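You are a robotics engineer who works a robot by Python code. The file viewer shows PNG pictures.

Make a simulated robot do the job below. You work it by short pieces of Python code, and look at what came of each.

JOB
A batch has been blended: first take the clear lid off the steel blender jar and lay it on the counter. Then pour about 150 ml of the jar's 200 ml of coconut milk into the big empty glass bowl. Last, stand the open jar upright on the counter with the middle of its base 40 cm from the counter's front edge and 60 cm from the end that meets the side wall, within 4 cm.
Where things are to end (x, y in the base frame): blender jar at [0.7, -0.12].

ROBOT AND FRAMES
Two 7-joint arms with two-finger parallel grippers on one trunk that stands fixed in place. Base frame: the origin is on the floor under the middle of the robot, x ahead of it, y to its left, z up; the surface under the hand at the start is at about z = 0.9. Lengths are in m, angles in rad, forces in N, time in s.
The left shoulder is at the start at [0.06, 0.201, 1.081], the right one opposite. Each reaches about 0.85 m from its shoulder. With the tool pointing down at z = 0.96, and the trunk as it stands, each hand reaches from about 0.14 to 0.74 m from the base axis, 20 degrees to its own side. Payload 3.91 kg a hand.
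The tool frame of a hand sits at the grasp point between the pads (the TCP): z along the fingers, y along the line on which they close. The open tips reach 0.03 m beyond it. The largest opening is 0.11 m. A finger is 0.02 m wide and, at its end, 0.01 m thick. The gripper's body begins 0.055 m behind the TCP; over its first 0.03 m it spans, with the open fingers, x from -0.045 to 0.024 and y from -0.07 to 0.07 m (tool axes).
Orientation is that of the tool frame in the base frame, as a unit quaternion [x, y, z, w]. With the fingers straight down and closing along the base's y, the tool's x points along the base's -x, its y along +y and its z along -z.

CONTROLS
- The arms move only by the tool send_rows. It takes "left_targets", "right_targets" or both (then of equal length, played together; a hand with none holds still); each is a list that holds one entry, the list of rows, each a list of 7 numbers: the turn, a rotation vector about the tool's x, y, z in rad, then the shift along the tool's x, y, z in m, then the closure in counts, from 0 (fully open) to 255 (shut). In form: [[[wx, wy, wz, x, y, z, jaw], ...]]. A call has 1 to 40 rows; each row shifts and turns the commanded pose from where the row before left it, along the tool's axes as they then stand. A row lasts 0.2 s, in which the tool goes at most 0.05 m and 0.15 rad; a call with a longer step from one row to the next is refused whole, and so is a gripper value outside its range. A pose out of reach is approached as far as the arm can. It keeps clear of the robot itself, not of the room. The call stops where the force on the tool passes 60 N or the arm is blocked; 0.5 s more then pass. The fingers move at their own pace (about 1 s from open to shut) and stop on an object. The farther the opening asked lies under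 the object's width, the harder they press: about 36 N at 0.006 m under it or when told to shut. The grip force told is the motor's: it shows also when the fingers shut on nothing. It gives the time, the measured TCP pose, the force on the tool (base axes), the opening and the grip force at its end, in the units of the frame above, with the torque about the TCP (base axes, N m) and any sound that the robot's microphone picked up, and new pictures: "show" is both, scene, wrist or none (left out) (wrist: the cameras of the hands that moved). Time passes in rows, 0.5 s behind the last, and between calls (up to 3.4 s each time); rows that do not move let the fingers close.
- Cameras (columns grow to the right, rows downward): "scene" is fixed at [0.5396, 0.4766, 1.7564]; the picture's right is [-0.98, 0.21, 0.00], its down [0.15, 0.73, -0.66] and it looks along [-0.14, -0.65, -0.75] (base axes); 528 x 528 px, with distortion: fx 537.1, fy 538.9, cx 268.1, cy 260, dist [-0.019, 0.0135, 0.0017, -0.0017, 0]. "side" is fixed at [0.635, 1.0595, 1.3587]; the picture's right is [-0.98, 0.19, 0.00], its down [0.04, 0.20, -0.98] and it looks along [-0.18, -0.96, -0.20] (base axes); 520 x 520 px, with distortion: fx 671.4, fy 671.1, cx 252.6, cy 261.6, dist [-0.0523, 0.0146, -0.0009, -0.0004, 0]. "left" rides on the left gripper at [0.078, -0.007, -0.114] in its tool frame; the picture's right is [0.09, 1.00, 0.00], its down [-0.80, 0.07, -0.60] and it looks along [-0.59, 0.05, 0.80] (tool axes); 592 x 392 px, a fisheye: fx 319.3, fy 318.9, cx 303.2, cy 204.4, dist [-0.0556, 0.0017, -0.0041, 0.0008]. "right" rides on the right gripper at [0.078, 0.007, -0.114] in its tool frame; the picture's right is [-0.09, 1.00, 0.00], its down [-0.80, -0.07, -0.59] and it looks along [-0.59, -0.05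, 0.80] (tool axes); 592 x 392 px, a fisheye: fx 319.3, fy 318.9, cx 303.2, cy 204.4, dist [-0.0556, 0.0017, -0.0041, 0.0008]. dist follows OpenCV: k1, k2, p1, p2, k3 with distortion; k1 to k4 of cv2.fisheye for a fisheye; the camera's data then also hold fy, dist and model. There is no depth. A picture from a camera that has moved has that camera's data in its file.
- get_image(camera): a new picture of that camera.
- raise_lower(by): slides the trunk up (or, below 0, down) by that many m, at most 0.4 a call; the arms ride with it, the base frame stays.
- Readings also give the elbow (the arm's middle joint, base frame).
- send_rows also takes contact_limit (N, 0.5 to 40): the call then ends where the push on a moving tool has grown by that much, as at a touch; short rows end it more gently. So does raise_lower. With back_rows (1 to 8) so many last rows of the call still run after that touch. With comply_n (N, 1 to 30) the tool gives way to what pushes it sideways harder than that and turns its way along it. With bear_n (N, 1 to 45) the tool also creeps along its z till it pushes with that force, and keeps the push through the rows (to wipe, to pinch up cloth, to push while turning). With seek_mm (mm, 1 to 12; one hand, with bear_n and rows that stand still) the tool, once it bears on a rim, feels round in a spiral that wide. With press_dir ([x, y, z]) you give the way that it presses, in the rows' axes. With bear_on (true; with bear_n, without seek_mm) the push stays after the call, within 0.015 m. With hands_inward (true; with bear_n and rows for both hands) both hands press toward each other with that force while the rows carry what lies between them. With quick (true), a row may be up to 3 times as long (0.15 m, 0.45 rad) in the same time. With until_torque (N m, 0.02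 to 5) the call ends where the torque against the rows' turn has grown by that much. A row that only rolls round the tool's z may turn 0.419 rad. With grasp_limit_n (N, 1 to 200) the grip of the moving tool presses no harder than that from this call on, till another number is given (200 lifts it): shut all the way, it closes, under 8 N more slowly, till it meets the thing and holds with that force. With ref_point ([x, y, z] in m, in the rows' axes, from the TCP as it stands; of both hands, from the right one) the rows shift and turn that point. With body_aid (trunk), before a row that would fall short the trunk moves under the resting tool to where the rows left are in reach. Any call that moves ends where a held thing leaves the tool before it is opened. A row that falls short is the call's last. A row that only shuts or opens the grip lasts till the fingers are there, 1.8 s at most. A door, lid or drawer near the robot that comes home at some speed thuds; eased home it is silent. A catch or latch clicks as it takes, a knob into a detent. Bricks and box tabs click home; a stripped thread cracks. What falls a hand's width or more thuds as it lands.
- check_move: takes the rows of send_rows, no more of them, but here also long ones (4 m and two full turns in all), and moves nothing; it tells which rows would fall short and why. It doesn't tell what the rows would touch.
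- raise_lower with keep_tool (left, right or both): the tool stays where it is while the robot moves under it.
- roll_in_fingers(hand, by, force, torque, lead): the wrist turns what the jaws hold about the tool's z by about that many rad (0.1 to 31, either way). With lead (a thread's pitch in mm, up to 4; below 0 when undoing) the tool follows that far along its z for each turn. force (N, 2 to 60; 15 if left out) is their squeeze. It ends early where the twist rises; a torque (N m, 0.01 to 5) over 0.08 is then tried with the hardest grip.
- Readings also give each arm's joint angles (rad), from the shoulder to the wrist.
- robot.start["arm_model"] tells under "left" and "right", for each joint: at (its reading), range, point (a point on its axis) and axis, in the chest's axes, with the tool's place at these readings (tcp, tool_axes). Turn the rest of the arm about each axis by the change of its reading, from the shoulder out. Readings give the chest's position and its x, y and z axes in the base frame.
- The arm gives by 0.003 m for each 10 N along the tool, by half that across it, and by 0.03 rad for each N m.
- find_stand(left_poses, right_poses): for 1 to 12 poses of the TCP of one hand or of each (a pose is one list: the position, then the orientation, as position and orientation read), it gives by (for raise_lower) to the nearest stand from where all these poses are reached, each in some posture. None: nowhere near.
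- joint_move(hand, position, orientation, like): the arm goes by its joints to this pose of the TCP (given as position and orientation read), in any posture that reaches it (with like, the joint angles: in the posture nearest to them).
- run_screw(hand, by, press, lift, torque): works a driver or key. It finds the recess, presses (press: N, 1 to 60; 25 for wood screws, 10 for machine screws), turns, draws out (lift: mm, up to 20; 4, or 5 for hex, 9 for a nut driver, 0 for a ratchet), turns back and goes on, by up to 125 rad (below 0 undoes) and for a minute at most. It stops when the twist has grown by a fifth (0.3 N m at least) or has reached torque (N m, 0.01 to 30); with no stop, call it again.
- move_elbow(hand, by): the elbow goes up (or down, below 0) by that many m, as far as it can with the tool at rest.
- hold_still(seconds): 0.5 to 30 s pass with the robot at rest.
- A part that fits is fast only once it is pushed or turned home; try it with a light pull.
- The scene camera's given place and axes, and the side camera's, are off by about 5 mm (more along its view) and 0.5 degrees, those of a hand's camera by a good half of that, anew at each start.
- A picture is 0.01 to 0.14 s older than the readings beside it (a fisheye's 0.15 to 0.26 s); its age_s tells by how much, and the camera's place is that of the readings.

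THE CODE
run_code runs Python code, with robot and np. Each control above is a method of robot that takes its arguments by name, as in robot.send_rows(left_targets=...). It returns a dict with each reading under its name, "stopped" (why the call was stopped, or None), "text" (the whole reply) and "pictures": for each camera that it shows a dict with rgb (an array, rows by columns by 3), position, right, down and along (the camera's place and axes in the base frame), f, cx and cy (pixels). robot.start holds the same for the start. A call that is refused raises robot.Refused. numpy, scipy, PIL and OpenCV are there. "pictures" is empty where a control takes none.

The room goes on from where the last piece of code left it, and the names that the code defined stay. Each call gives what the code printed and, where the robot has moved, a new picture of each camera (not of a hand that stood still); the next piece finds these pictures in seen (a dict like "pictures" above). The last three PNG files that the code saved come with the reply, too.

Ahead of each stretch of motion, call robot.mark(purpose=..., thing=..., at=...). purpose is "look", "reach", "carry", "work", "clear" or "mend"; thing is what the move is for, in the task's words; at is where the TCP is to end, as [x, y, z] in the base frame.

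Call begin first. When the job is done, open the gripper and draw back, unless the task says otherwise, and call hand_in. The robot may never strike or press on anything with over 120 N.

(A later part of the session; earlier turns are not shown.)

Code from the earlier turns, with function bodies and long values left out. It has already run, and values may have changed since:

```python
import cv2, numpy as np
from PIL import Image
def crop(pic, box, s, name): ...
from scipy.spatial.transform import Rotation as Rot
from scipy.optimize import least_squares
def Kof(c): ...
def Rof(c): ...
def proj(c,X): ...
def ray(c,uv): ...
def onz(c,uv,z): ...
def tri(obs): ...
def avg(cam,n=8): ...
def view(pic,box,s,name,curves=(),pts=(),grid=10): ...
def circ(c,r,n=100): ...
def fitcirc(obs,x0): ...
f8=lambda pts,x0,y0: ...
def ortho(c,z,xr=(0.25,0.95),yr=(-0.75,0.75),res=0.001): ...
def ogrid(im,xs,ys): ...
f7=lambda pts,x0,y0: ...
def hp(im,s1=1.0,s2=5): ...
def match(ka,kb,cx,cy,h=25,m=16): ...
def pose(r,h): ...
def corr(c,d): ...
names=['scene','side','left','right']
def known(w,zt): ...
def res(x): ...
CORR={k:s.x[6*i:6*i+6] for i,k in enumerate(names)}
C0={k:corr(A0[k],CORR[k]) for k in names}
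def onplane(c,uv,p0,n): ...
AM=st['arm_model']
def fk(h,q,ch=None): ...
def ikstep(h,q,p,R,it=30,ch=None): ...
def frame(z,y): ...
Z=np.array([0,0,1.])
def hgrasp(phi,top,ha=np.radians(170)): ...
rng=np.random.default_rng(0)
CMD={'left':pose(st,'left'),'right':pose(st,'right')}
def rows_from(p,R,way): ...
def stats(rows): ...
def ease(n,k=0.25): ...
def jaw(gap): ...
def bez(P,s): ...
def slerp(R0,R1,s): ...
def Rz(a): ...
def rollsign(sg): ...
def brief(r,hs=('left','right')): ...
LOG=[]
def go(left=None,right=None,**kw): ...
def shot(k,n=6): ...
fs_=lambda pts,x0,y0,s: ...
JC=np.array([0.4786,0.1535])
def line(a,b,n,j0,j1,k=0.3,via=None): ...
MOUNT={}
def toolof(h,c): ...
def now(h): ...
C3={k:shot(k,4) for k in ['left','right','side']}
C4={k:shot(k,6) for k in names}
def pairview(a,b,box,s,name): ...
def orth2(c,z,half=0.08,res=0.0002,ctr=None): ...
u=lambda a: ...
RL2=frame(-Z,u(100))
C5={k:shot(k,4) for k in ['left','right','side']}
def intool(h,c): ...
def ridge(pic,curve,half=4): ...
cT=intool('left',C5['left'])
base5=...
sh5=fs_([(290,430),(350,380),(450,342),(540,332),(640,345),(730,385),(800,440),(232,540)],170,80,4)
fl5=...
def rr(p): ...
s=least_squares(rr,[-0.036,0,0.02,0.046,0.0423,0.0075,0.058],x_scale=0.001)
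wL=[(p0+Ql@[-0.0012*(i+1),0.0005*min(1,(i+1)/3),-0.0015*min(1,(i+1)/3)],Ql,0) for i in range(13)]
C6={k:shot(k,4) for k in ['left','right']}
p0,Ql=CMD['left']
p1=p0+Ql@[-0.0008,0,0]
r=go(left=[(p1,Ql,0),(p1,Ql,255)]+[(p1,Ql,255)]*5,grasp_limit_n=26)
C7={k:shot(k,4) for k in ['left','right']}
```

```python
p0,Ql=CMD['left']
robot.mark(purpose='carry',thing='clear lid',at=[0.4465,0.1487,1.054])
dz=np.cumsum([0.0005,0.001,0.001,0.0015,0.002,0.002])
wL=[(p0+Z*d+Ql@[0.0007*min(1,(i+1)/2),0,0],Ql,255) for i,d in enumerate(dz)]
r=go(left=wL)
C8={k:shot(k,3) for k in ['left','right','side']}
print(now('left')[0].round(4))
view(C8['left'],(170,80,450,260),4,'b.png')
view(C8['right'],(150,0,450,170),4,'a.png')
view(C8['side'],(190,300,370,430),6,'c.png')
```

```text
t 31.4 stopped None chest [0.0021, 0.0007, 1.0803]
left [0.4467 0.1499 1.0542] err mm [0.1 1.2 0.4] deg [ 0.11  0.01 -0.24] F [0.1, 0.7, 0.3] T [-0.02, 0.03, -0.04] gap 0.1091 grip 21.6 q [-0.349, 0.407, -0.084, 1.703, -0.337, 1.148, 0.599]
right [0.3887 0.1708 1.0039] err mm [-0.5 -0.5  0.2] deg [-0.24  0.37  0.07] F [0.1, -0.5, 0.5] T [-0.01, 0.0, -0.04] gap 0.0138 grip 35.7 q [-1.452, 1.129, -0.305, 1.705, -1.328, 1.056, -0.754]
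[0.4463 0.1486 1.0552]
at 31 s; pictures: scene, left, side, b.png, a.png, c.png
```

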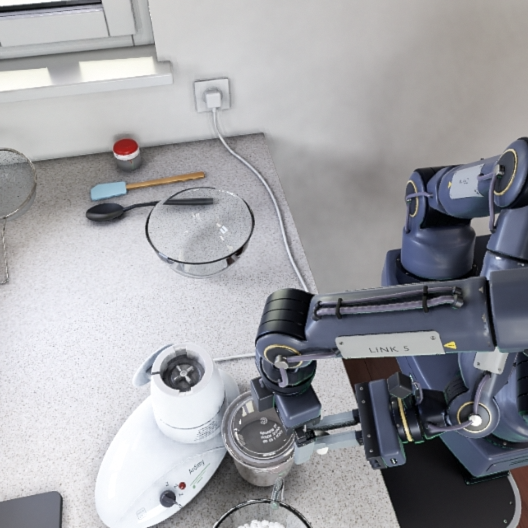

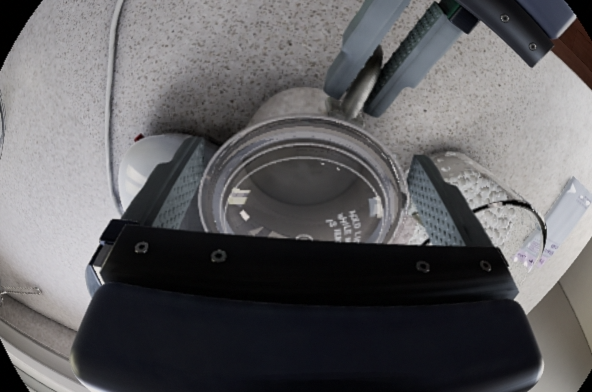

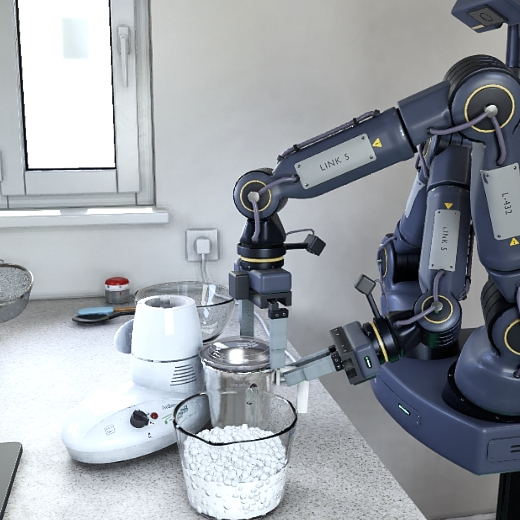

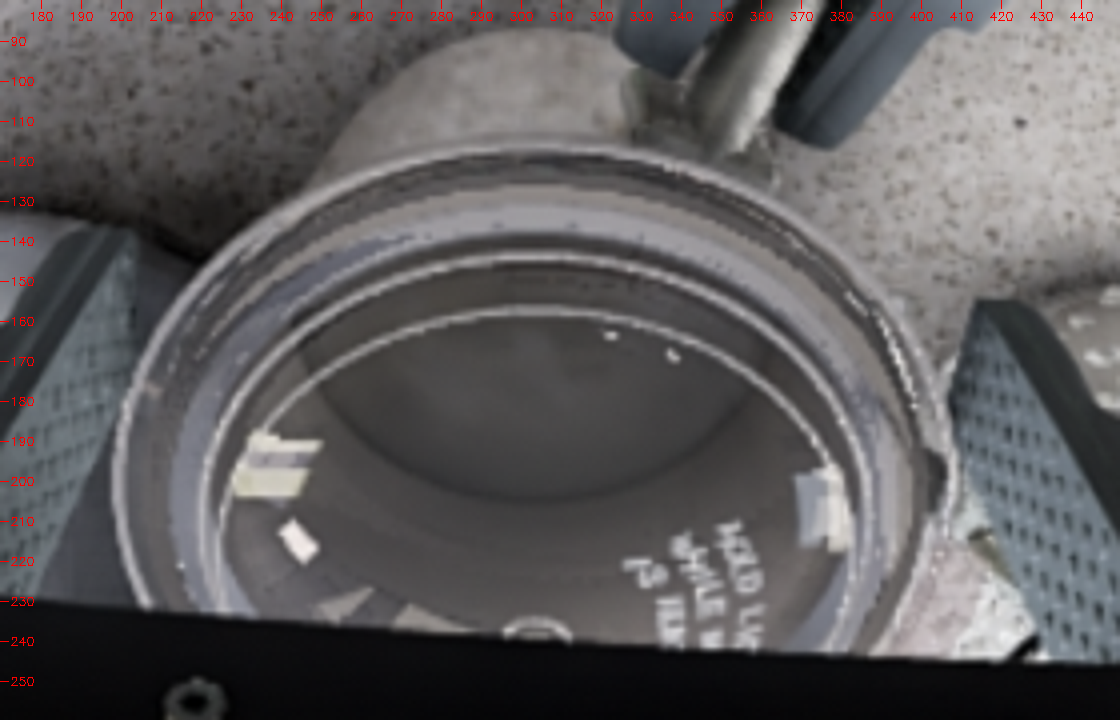

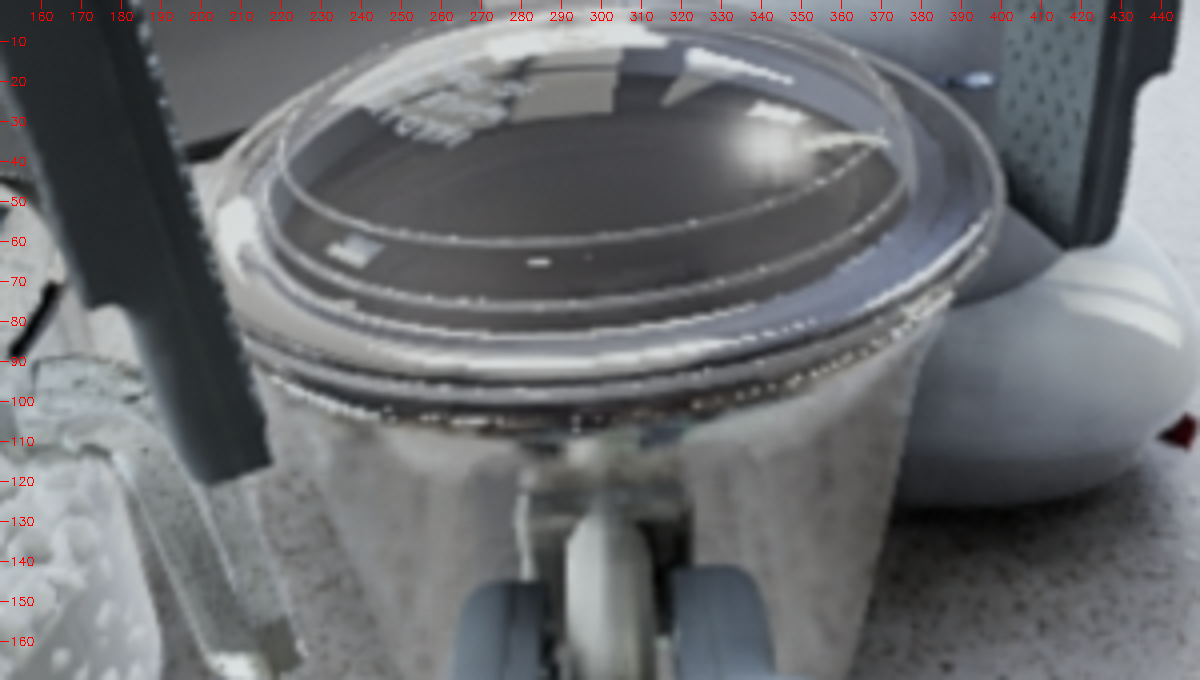

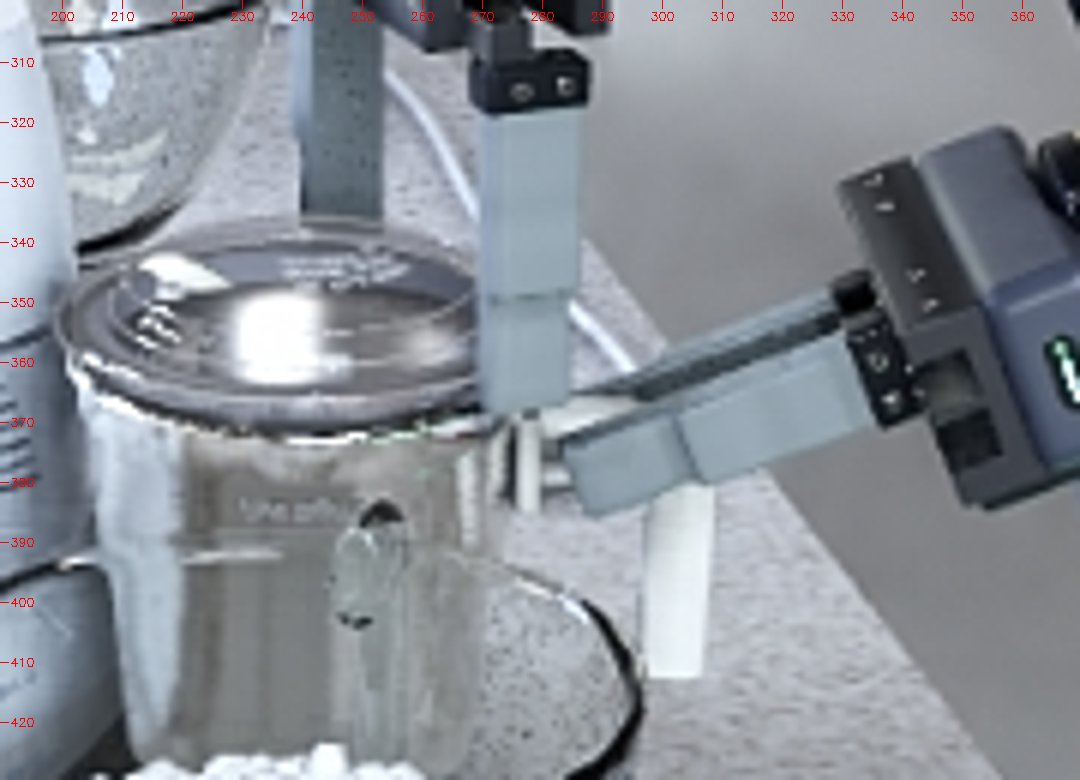

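```python
p0,Ql=CMD['left']
LIDP=np.array([0.385,0.435,0])
pD=LIDP+u(190)*0.033+Z*0.946
def resample(f,n,k=0.25,N=400):
    S_=np.linspace(0,1,N); P=np.array([f(s) for s in S_]); d=np.r_[0,np.cumsum(np.linalg.norm(np.diff(P,axis=0),axis=1))]
    return np.interp(ease(n,k)*d[-1],d,S_)
ctrl=[p0,p0+Z*0.07,[0.44,0.19,1.11],[0.41,0.33,1.10],[*pD[:2],1.10],[*pD[:2],1.04],pD]
f=lambda s:bez(ctrl,s)
wL=[(f(s),Ql,255) for s in resample(f,26,0.3)]
for P,_,_ in wL:
    c=P-u(190)*0.033; print(P.round(3),'lid-jug',round(np.linalg.norm(c[:2]-[0.513,0.318])-0.074-0.06,3),'bottom',round(P[2]-0.034,3))
rows=rows_from(p0,Ql,wL); print(stats(rows)); print(robot.check_move(left_targets=[rows+[[0,0,0,0,0,0.017,255]]])['text'])
```

```text
[0.447 0.149 1.058] lid-jug 0.033 bottom 1.024
[0.447 0.149 1.065] lid-jug 0.032 bottom 1.031
[0.446 0.151 1.074] lid-jug 0.031 bottom 1.04
[0.445 0.156 1.085] lid-jug 0.026 bottom 1.051
[0.443 0.166 1.094] lid-jug 0.017 bottom 1.06
[0.44  0.181 1.1  ] lid-jug 0.004 bottom 1.066
[0.435 0.199 1.103] lid-jug -0.012 bottom 1.069
[0.43  0.219 1.104] lid-jug -0.028 bottom 1.07
[0.424 0.24  1.104] lid-jug -0.043 bottom 1.07
[0.418 0.261 1.103] lid-jug -0.053 bottom 1.069
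[0.411 0.282 1.1  ] lid-jug -0.058 bottom 1.066
[0.404 0.303 1.097] lid-jug -0.057 bottom 1.063
[0.397 0.323 1.093] lid-jug -0.05 bottom 1.059
[0.39  0.343 1.088] lid-jug -0.038 bottom 1.054
[0.382 0.363 1.082] lid-jug -0.024 bottom 1.048
[0.375 0.381 1.073] lid-jug -0.008 bottom 1.039
[0.367 0.398 1.061] lid-jug 0.008 bottom 1.027
[0.361 0.412 1.045] lid-jug 0.021 bottom 1.011
[0.357 0.421 1.027] lid-jug 0.031 bottom 0.993
[0.354 0.426 1.009] lid-jug 0.036 bottom 0.975
[0.353 0.428 0.992] lid-jug 0.038 bottom 0.958
[0.353 0.429 0.978] lid-jug 0.039 bottom 0.944
[0.353 0.429 0.967] lid-jug 0.039 bottom 0.933
[0.353 0.429 0.957] lid-jug 0.039 bottom 0.923
[0.353 0.429 0.95 ] lid-jug 0.039 bottom 0.916
[0.353 0.429 0.946] lid-jug 0.039 bottom 0.912
(26, np.float64(0.0), np.float64(0.0219))
every row is in reach
at 31 s; pictures: scene, side
```

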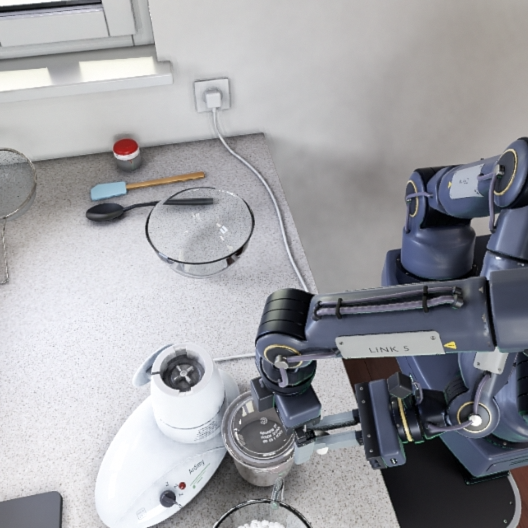

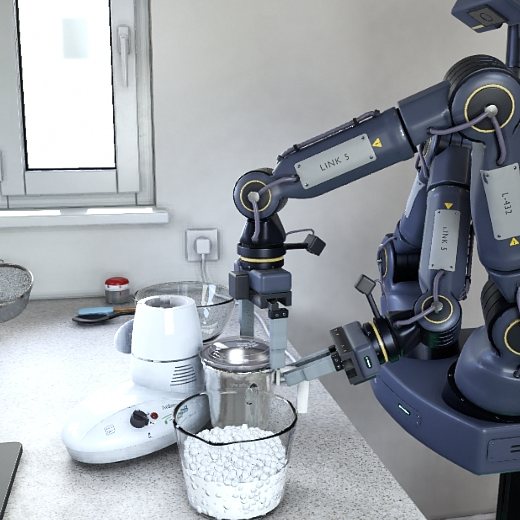

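```python
robot.mark(purpose='carry',thing='clear lid',at=[0.3525,0.429,0.933])
r=go(left=wL)
C9={k:shot(k,4) for k in ['left','side']}
view(C9['left'],(170,80,450,260),4,'b.png')
view(C9['side'],(260,400,440,520),6,'c.png')
```

```text
t 33.9 stopped stopped in row 11 (left hand): the held thing left the tool; the commanded pose is now the measured one chest [0.0021, 0.0005, 1.0803]
left [0.4235 0.2387 1.1038] err mm [0. 0. 0.] deg [0. 0. 0.] F [-0.7, 0.5, 0.0] T [0.0, -0.06, -0.03] gap 0.0735 grip 0.0 q [-0.239, 0.208, -0.133, 1.702, -0.34, 1.283, 0.384]
right [0.3884 0.1707 1.0039] err mm [-0.8 -0.6  0.2] deg [-0.33  0.47 -0.  ] F [0.7, 0.0, -0.4] T [0.06, 0.07, 0.0] gap 0.0138 grip 35.6 q [-1.454, 1.129, -0.305, 1.707, -1.33, 1.054, -0.752]
at 36 s; pictures: scene, left, side, b.png, c.png
```

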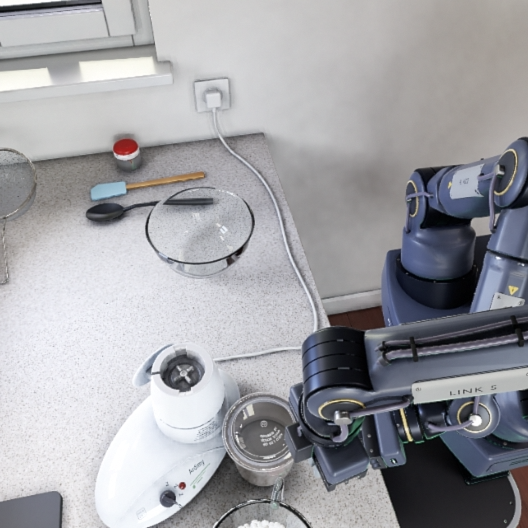

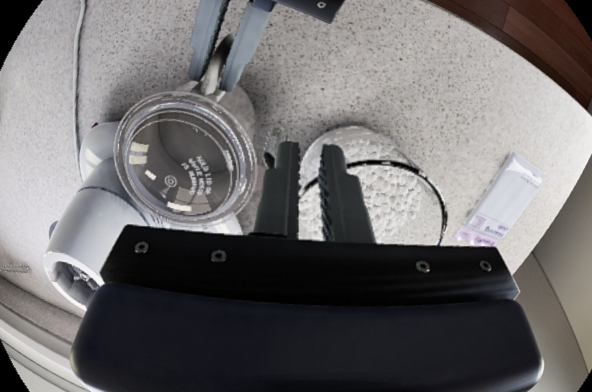

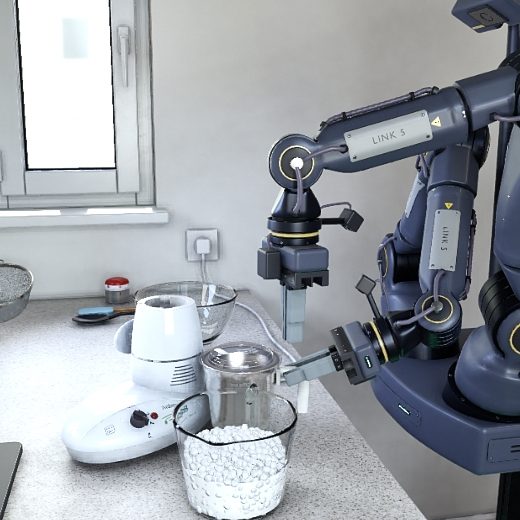

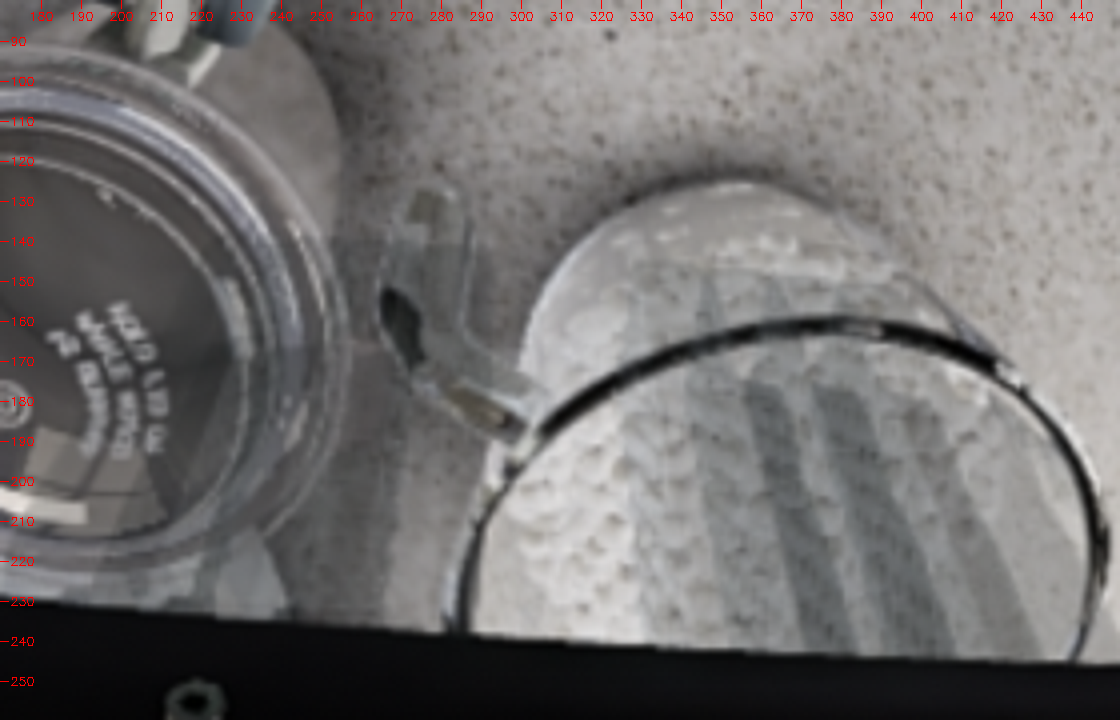

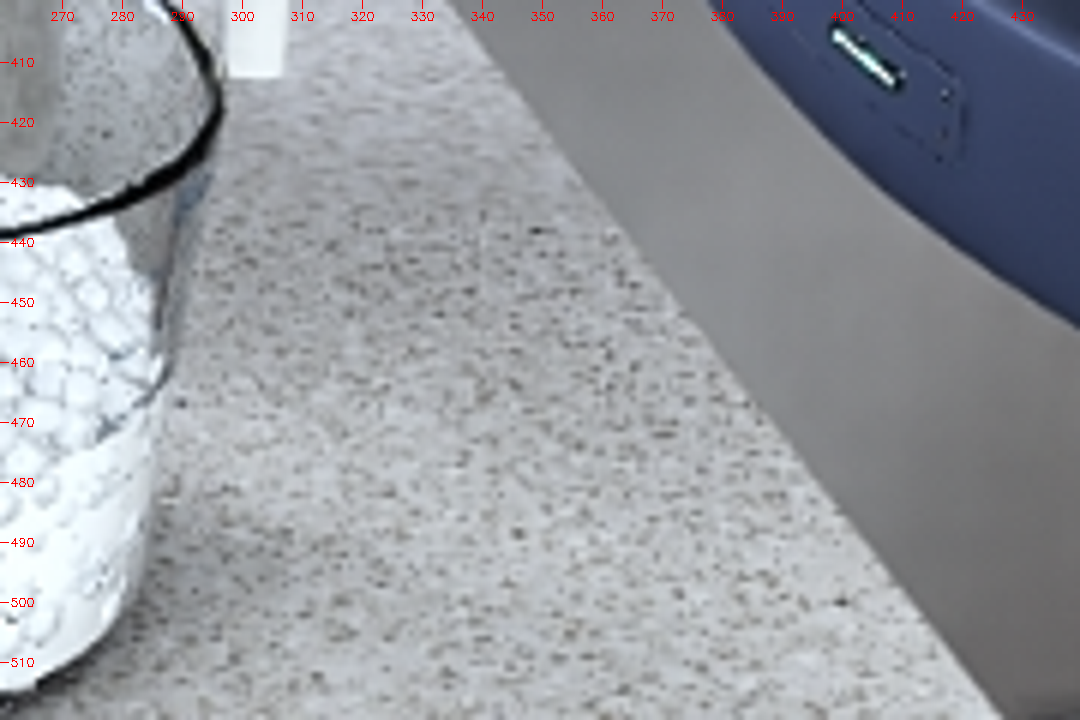

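```python
print(LOG[-1]['text'])
C10={k:shot(k,6) for k in names}
pairview(C4['right'],C10['right'],(170,0,410,120),5,'a.png')
Image.fromarray(np.hstack([orth2(C4['left'],1.025)[:800,:800],orth2(C10['left'],1.025)[:800,:800]])).save('b.png')
pairview(C0['side'],C10['side'],(130,320,310,400),7,'c.png')
```

```text
time: 33.9
left_position: [0.4235, 0.2387, 1.1038]
left_orientation: [-0.085, 0.996, 0.002, 0.003]
left_force: [-0.7, 0.5, 0.0]
left_ft_torque: [0.0, -0.06, -0.03]
left_finger_gap: 0.0735
left_finger_force: 0.0
left_joint angles: [-0.239, 0.208, -0.133, 1.702, -0.34, 1.283, 0.384]
left_elbow: [0.1264, 0.2982, 1.3954]
right_position: [0.3884, 0.1707, 1.0039]
right_orientation: [0.823, -0.07, 0.561, 0.052]
right_force: [0.7, 0.0, -0.4]
right_ft_torque: [0.06, 0.07, 0.0]
right_finger_gap: 0.0138
right_finger_force: 35.6
right_joint angles: [-1.454, 1.129, -0.305, 1.707, -1.33, 1.054, -0.752]
right_elbow: [0.0979, 0.0373, 1.3186]
left joints allow a turn about the tool's z of: [3.491, -2.618]
trunk travel left (down, up): [-0.525, 0.065]
chest position: [0.0021, 0.0005, 1.0803]
chest axes: [[1.0, 0.0001, -0.0014], [-0.0001, 1.0, -0.001], [0.0014, 0.001, 1.0]]
stopped in row 11 (left hand): the held thing left the tool; the commanded pose is now the measured one
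at 36 s; pictures: a.png, b.png, c.png
```

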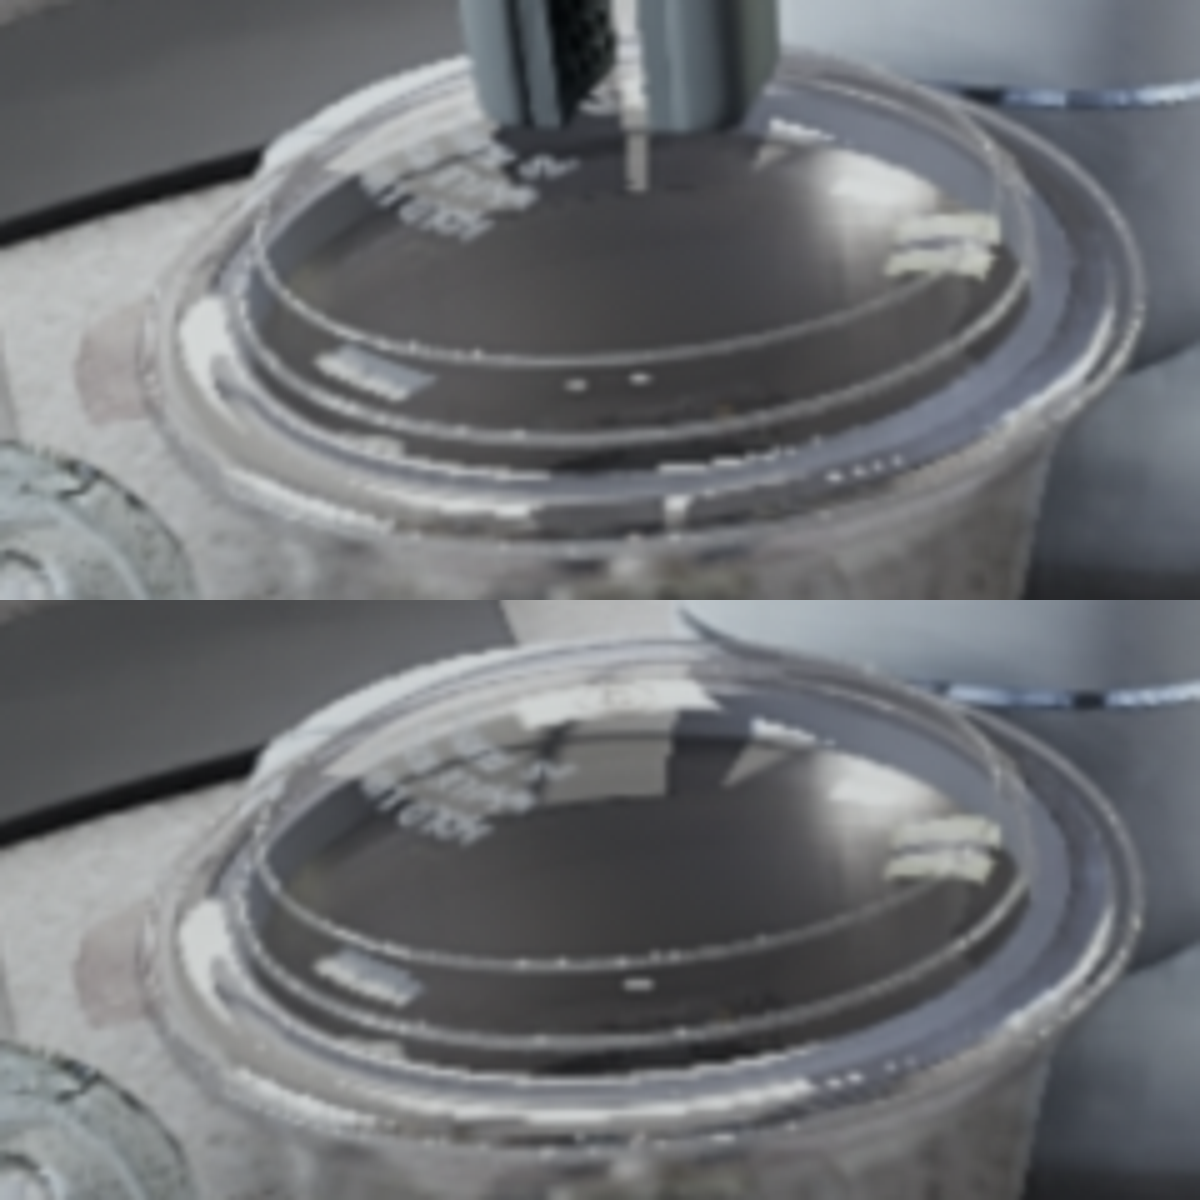

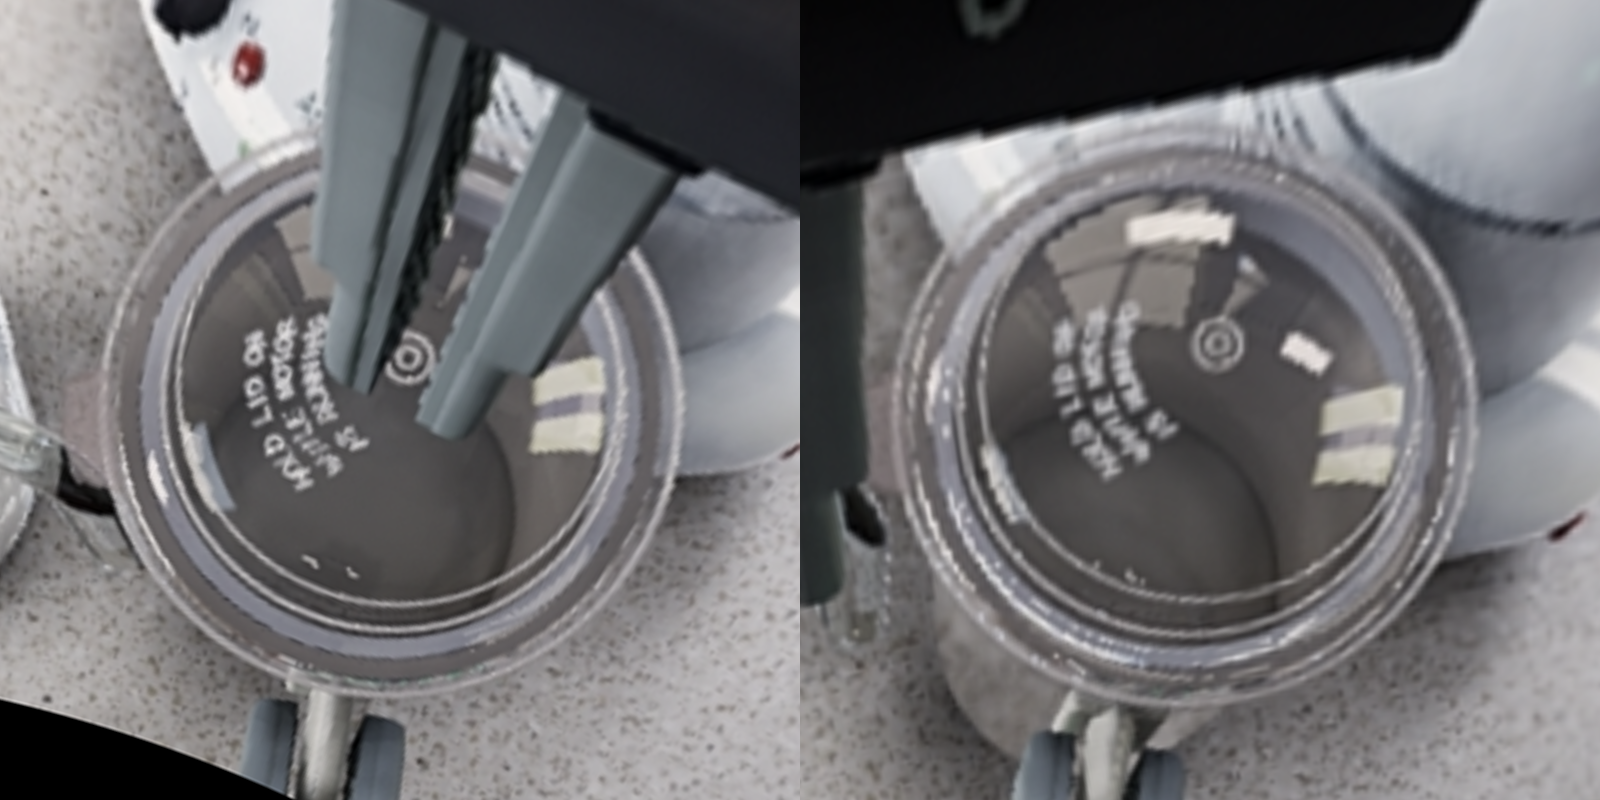

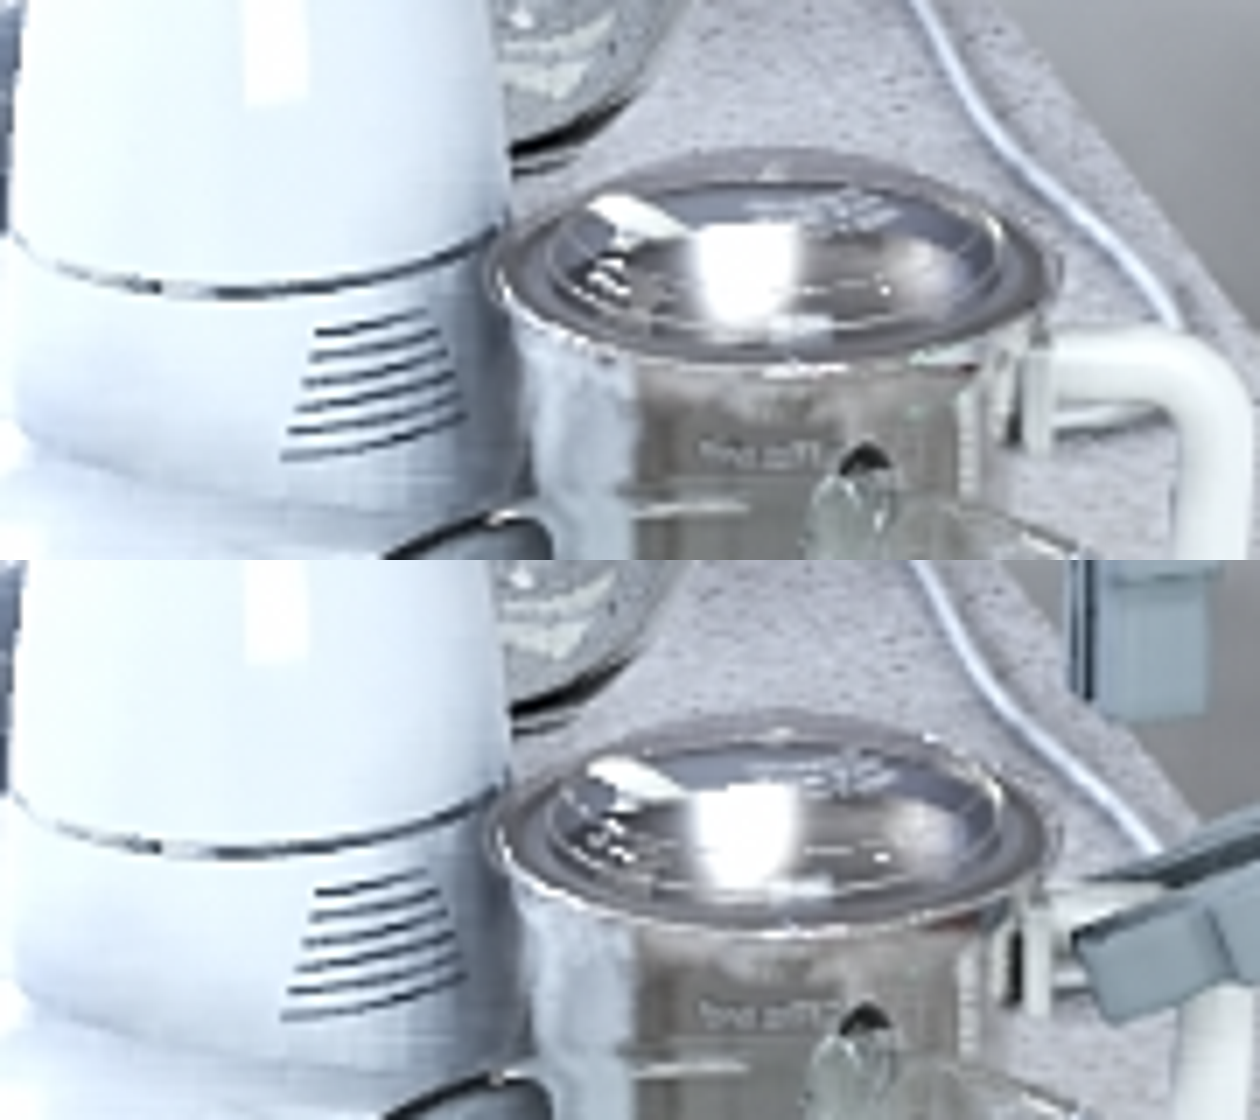

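```python
for nm,c,uv in [('C3',C3['right'],None)]: pass
# tab outline from the earlier close left picture and the right camera
tabpx=[(66,385),(63,420),(70,455),(100,478),(103,367)]
T=np.array([[JC[0]+0.08-0.0002*v,JC[1]+0.08-0.0002*u_] for u_,v in tabpx]); ctr=np.array([JC[0]+0.08-0.0002*409,JC[1]+0.08-0.0002*394])
print('ctr',ctr,'r',np.linalg.norm(T-ctr,axis=1).round(4),'ang',np.degrees(np.arctan2(*(T-ctr)[:,::-1].T)).round(1))
qL=np.array(LOG[-1]['left_joint angles']); qR=np.array(LOG[-1]['right_joint angles'])
lo,hi=np.array(AM['left']['range']).T
def best(h,p,R,qn,n=25):
    sols=[]
    for k in range(n):
        q0_=qn+rng.normal(0,0.7,7)*(k>0)
        q,e=ikstep(h,np.clip(q0_,lo+.05,hi-.05),p,R,80)
        if e<1e-3: sols.append(q)
    sols.sort(key=lambda q:np.linalg.norm(q-qn)-1.0*min(0.5,np.min(np.minimum(q-lo,hi-q))))
    return sols
for az in (135,145):
  for sg in (1,-1):
    Rt=frame(-u(az),Z*sg); pt=np.r_[JC,1.024]+u(az)*0.087
    s_=best('left',pt,Rt,qL)
    print(az,sg,'camera side',np.degrees(np.arctan2(Rt[1,0],Rt[0,0])).round(),len(s_),[(q.round(2).tolist(),fk('left',q)[2][[3,5]].round(2).tolist()) for q in s_[:2]],robot.find_stand(left_poses=[list(pt)+list(Rot.from_matrix(Rt).as_quat())])['by'])
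```

```text
ctr [0.4768 0.1547] r [0.0658 0.0662 0.0654 0.0604 0.0588] ang [ 85.8  91.9  98.1 103.2  81.8]
135 1 camera side 45.0 24 [([0.36, 0.54, -0.36, 2.29, 1.68, 1.47, 1.69], [[0.22, 0.36, 1.33], [0.27, 0.36, 1.02]]), ([0.35, 0.54, -0.37, 2.29, 1.68, 1.47, 1.69], [[0.22, 0.36, 1.33], [0.27, 0.36, 1.02]])] 0.0
135 -1 camera side -135.0 22 [([0.41, 0.53, -0.3, 2.29, 1.67, 1.43, -1.46], [[0.22, 0.37, 1.33], [0.27, 0.36, 1.02]]), ([0.45, 0.53, -0.26, 2.29, 1.66, 1.41, -1.46], [[0.21, 0.37, 1.33], [0.27, 0.36, 1.02]])] 0.0
145 1 camera side 55.0 23 [([0.4, 0.53, -0.27, 2.45, 1.91, 1.44, 1.5], [[0.22, 0.36, 1.33], [0.24, 0.32, 1.02]]), ([0.25, 0.56, -0.44, 2.45, 1.93, 1.52, 1.53], [[0.23, 0.34, 1.34], [0.24, 0.32, 1.02]])] 0.0
145 -1 camera side -125.0 24 [([-1.43, -1.3, -1.78, 2.45, -0.84, -0.19, 0.61], [[0.02, 0.54, 1.06], [0.24, 0.32, 1.02]]), ([-1.42, -1.36, -1.75, 2.45, -0.55, -0.14, 0.3], [[0.01, 0.53, 1.04], [0.24, 0.32, 1.02]])] -0.1
at 36 s; pictures: scene, side
```

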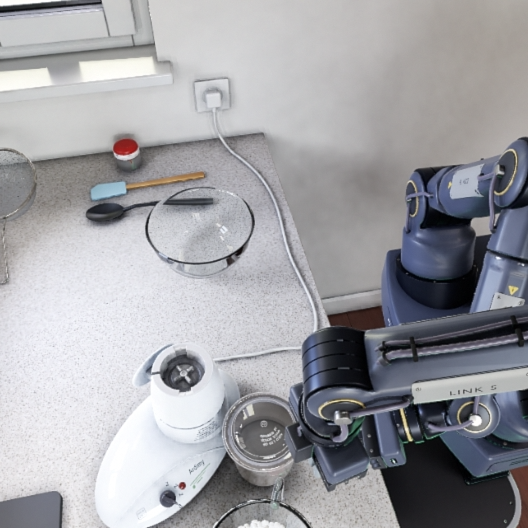

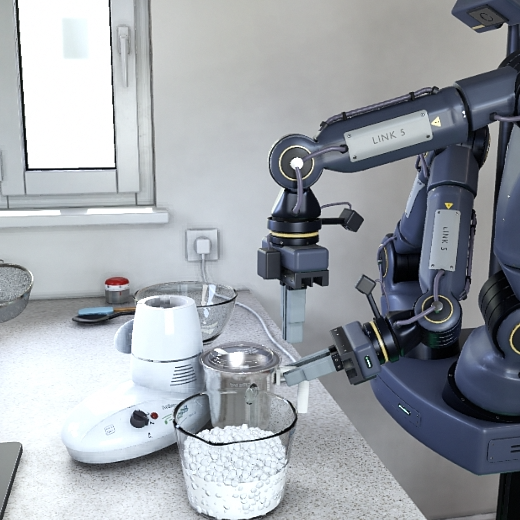

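```python
CMD['left']=(np.array([0.4235,0.2387,1.1038]),RL2)
AZ=136.3; SW=np.radians(44)
J3=np.r_[JC,0]
pr,Qr=CMD['right']; n=18
wR=[(J3+Rz(SW*s)@(pr-J3),Rz(SW*s)@Qr,255) for s in ease(11,0.35)]; wR+= [wR[-1]]*(n-len(wR))
RT=frame(-u(AZ),-Z); pT0=np.r_[JC,1.0245]+u(AZ)*0.112
p0,Q0=CMD['left']
wL=[(bez([p0,[0.385,0.245,1.11],pT0+u(AZ)*0.03+Z*0.02,pT0],s),slerp(Q0,RT,min(1,s/0.92)),jaw(0.03)) for s in ease(n,0.3)]
rl,rr_=rows_from(p0,Q0,wL),rows_from(pr,Qr,wR); print(stats(rl),stats(rr_))
def handpts(P,Q,gap=0.03):
    g=gap/2+0.012
    L_=[[a,b,0.03] for a in(-.01,.01) for b in(-g,g)]+[[a,b,c] for a in(-.045,.024) for b in(-.07,0,.07) for c in(-.055,-.085)]+[[-.06,b,c] for b in(-.025,.025) for c in(-.06,-.11)]+[[.078+a,b,-.114+c] for a in(-.02,.02) for b in(-.02,.02) for c in(-.02,.02)]
    return P+np.array(L_)@Q.T
def cyl(X,c,r,ztop):
    d=np.linalg.norm(X[:,:2]-c,axis=1)-r; h=X[:,2]-ztop
    return np.where((d>0)&(h>0),np.hypot(d,h),np.maximum(d,h)).min()
for (P,Q,_),(P2,Q2,_) in zip(wL,wR):
    X=handpts(P,Q); Y=handpts(P2,Q2,0.015)
    print(P.round(3),'jug %.3f lid %.3f righthand %.3f'%(cyl(X,[0.513,0.318],0.075,1.018),cyl(X,JC,0.068,1.044),np.linalg.norm(X[:,None]-Y[None],axis=2).min()))
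print(robot.check_move(left_targets=[rl+[[0,0,0,0,0,0.027,200],[0,0,0,0,-0.05,0,200]]],right_targets=[rr_+[[0]*6+[255]]*2])['text'])
```

```text
(18, np.float64(0.135), np.float64(0.0084)) (18, np.float64(0.099), np.float64(0.009))
[0.422 0.239 1.104] jug 0.061 lid 0.031 righthand 0.060
[0.418 0.24  1.104] jug 0.061 lid 0.033 righthand 0.060
[0.414 0.24  1.104] jug 0.062 lid 0.035 righthand 0.063
[0.409 0.241 1.103] jug 0.062 lid 0.037 righthand 0.072
[0.404 0.242 1.1  ] jug 0.061 lid 0.039 righthand 0.079
[0.398 0.243 1.095] jug 0.060 lid 0.040 righthand 0.082
[0.394 0.244 1.089] jug 0.059 lid 0.040 righthand 0.086
[0.39  0.245 1.082] jug 0.058 lid 0.039 righthand 0.091
[0.388 0.245 1.074] jug 0.058 lid 0.037 righthand 0.096
[0.387 0.245 1.066] jug 0.057 lid 0.035 righthand 0.096
[0.386 0.244 1.057] jug 0.057 lid 0.033 righthand 0.095
[0.387 0.242 1.049] jug 0.057 lid 0.031 righthand 0.089
[0.388 0.24  1.041] jug 0.050 lid 0.029 righthand 0.082
[0.39  0.238 1.035] jug 0.048 lid 0.027 righthand 0.076
[0.393 0.236 1.031] jug 0.047 lid 0.022 righthand 0.071
[0.395 0.234 1.028] jug 0.045 lid 0.018 righthand 0.068
[0.397 0.232 1.026] jug 0.043 lid 0.016 righthand 0.066
[0.398 0.231 1.024] jug 0.042 lid 0.015 righthand 0.065
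every row is in reach
at 36 s; pictures: scene, side
```

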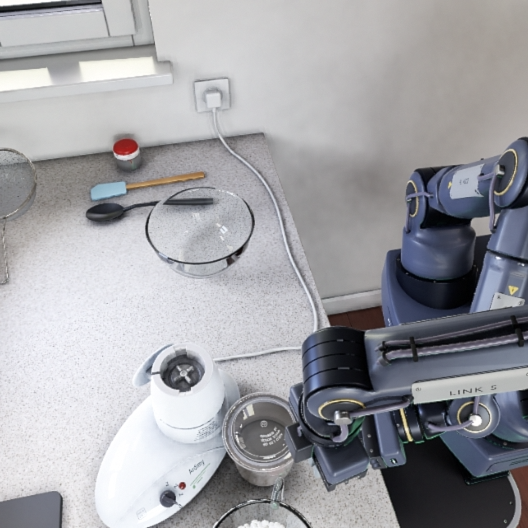

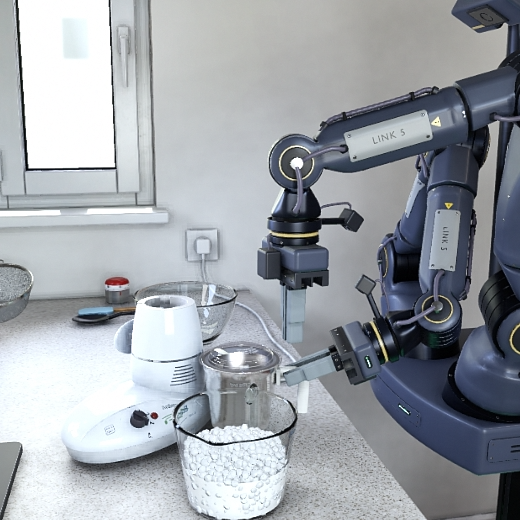

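```python
robot.mark(purpose='mend',thing='clear lid (its tab)',at=[float(v) for v in pT0])
r=go(left=wL,right=wR,grasp_limit_n=200)
C11={k:shot(k,6) for k in names}
for h in ('left','right'): print(h,now(h)[0].round(4))
tabc=np.array([J3+u(AZ+a)*r_+Z*1.024 for a,r_ in[(-10.7,.0597),(-6.3,.067),(0,.0675),(6.3,.067),(10.7,.0597)]])
view(C11['left'],(220,0,400,240),5,'b.png')
view(C11['right'],(150,0,450,170),4,'a.png',[circ([*JC,1.024],0.0597),tabc])
view(C11['scene'],(210,380,370,510),7,'c.png',[circ([*JC,1.024],0.0597),tabc])
```

```text
t 40.3 stopped None chest [0.0021, 0.0007, 1.0801]
left [0.3982 0.2318 1.0249] err mm [0.6 0.9 0.4] deg [ 0.21 -0.09  0.01] F [0.2, 0.8, -0.9] T [0.01, -0.03, 0.03] gap 0.0305 grip 0.1 q [0.4, 0.511, -0.412, 2.321, 1.625, 1.506, -1.477]
right [0.4016 0.1023 1.0044] err mm [-0.3 -1.9  0.7] deg [-0.08  0.27 -0.14] F [0.8, -0.8, 0.2] T [0.07, -0.03, -0.1] gap 0.0138 grip 36.2 q [-1.107, 0.808, -0.346, 2.293, -2.857, 0.874, -0.082]
left [0.3971 0.2301 1.0247]
right [0.4024 0.1033 1.0056]
at 40 s; pictures: scene, right, left, side, b.png, a.png, c.png
```

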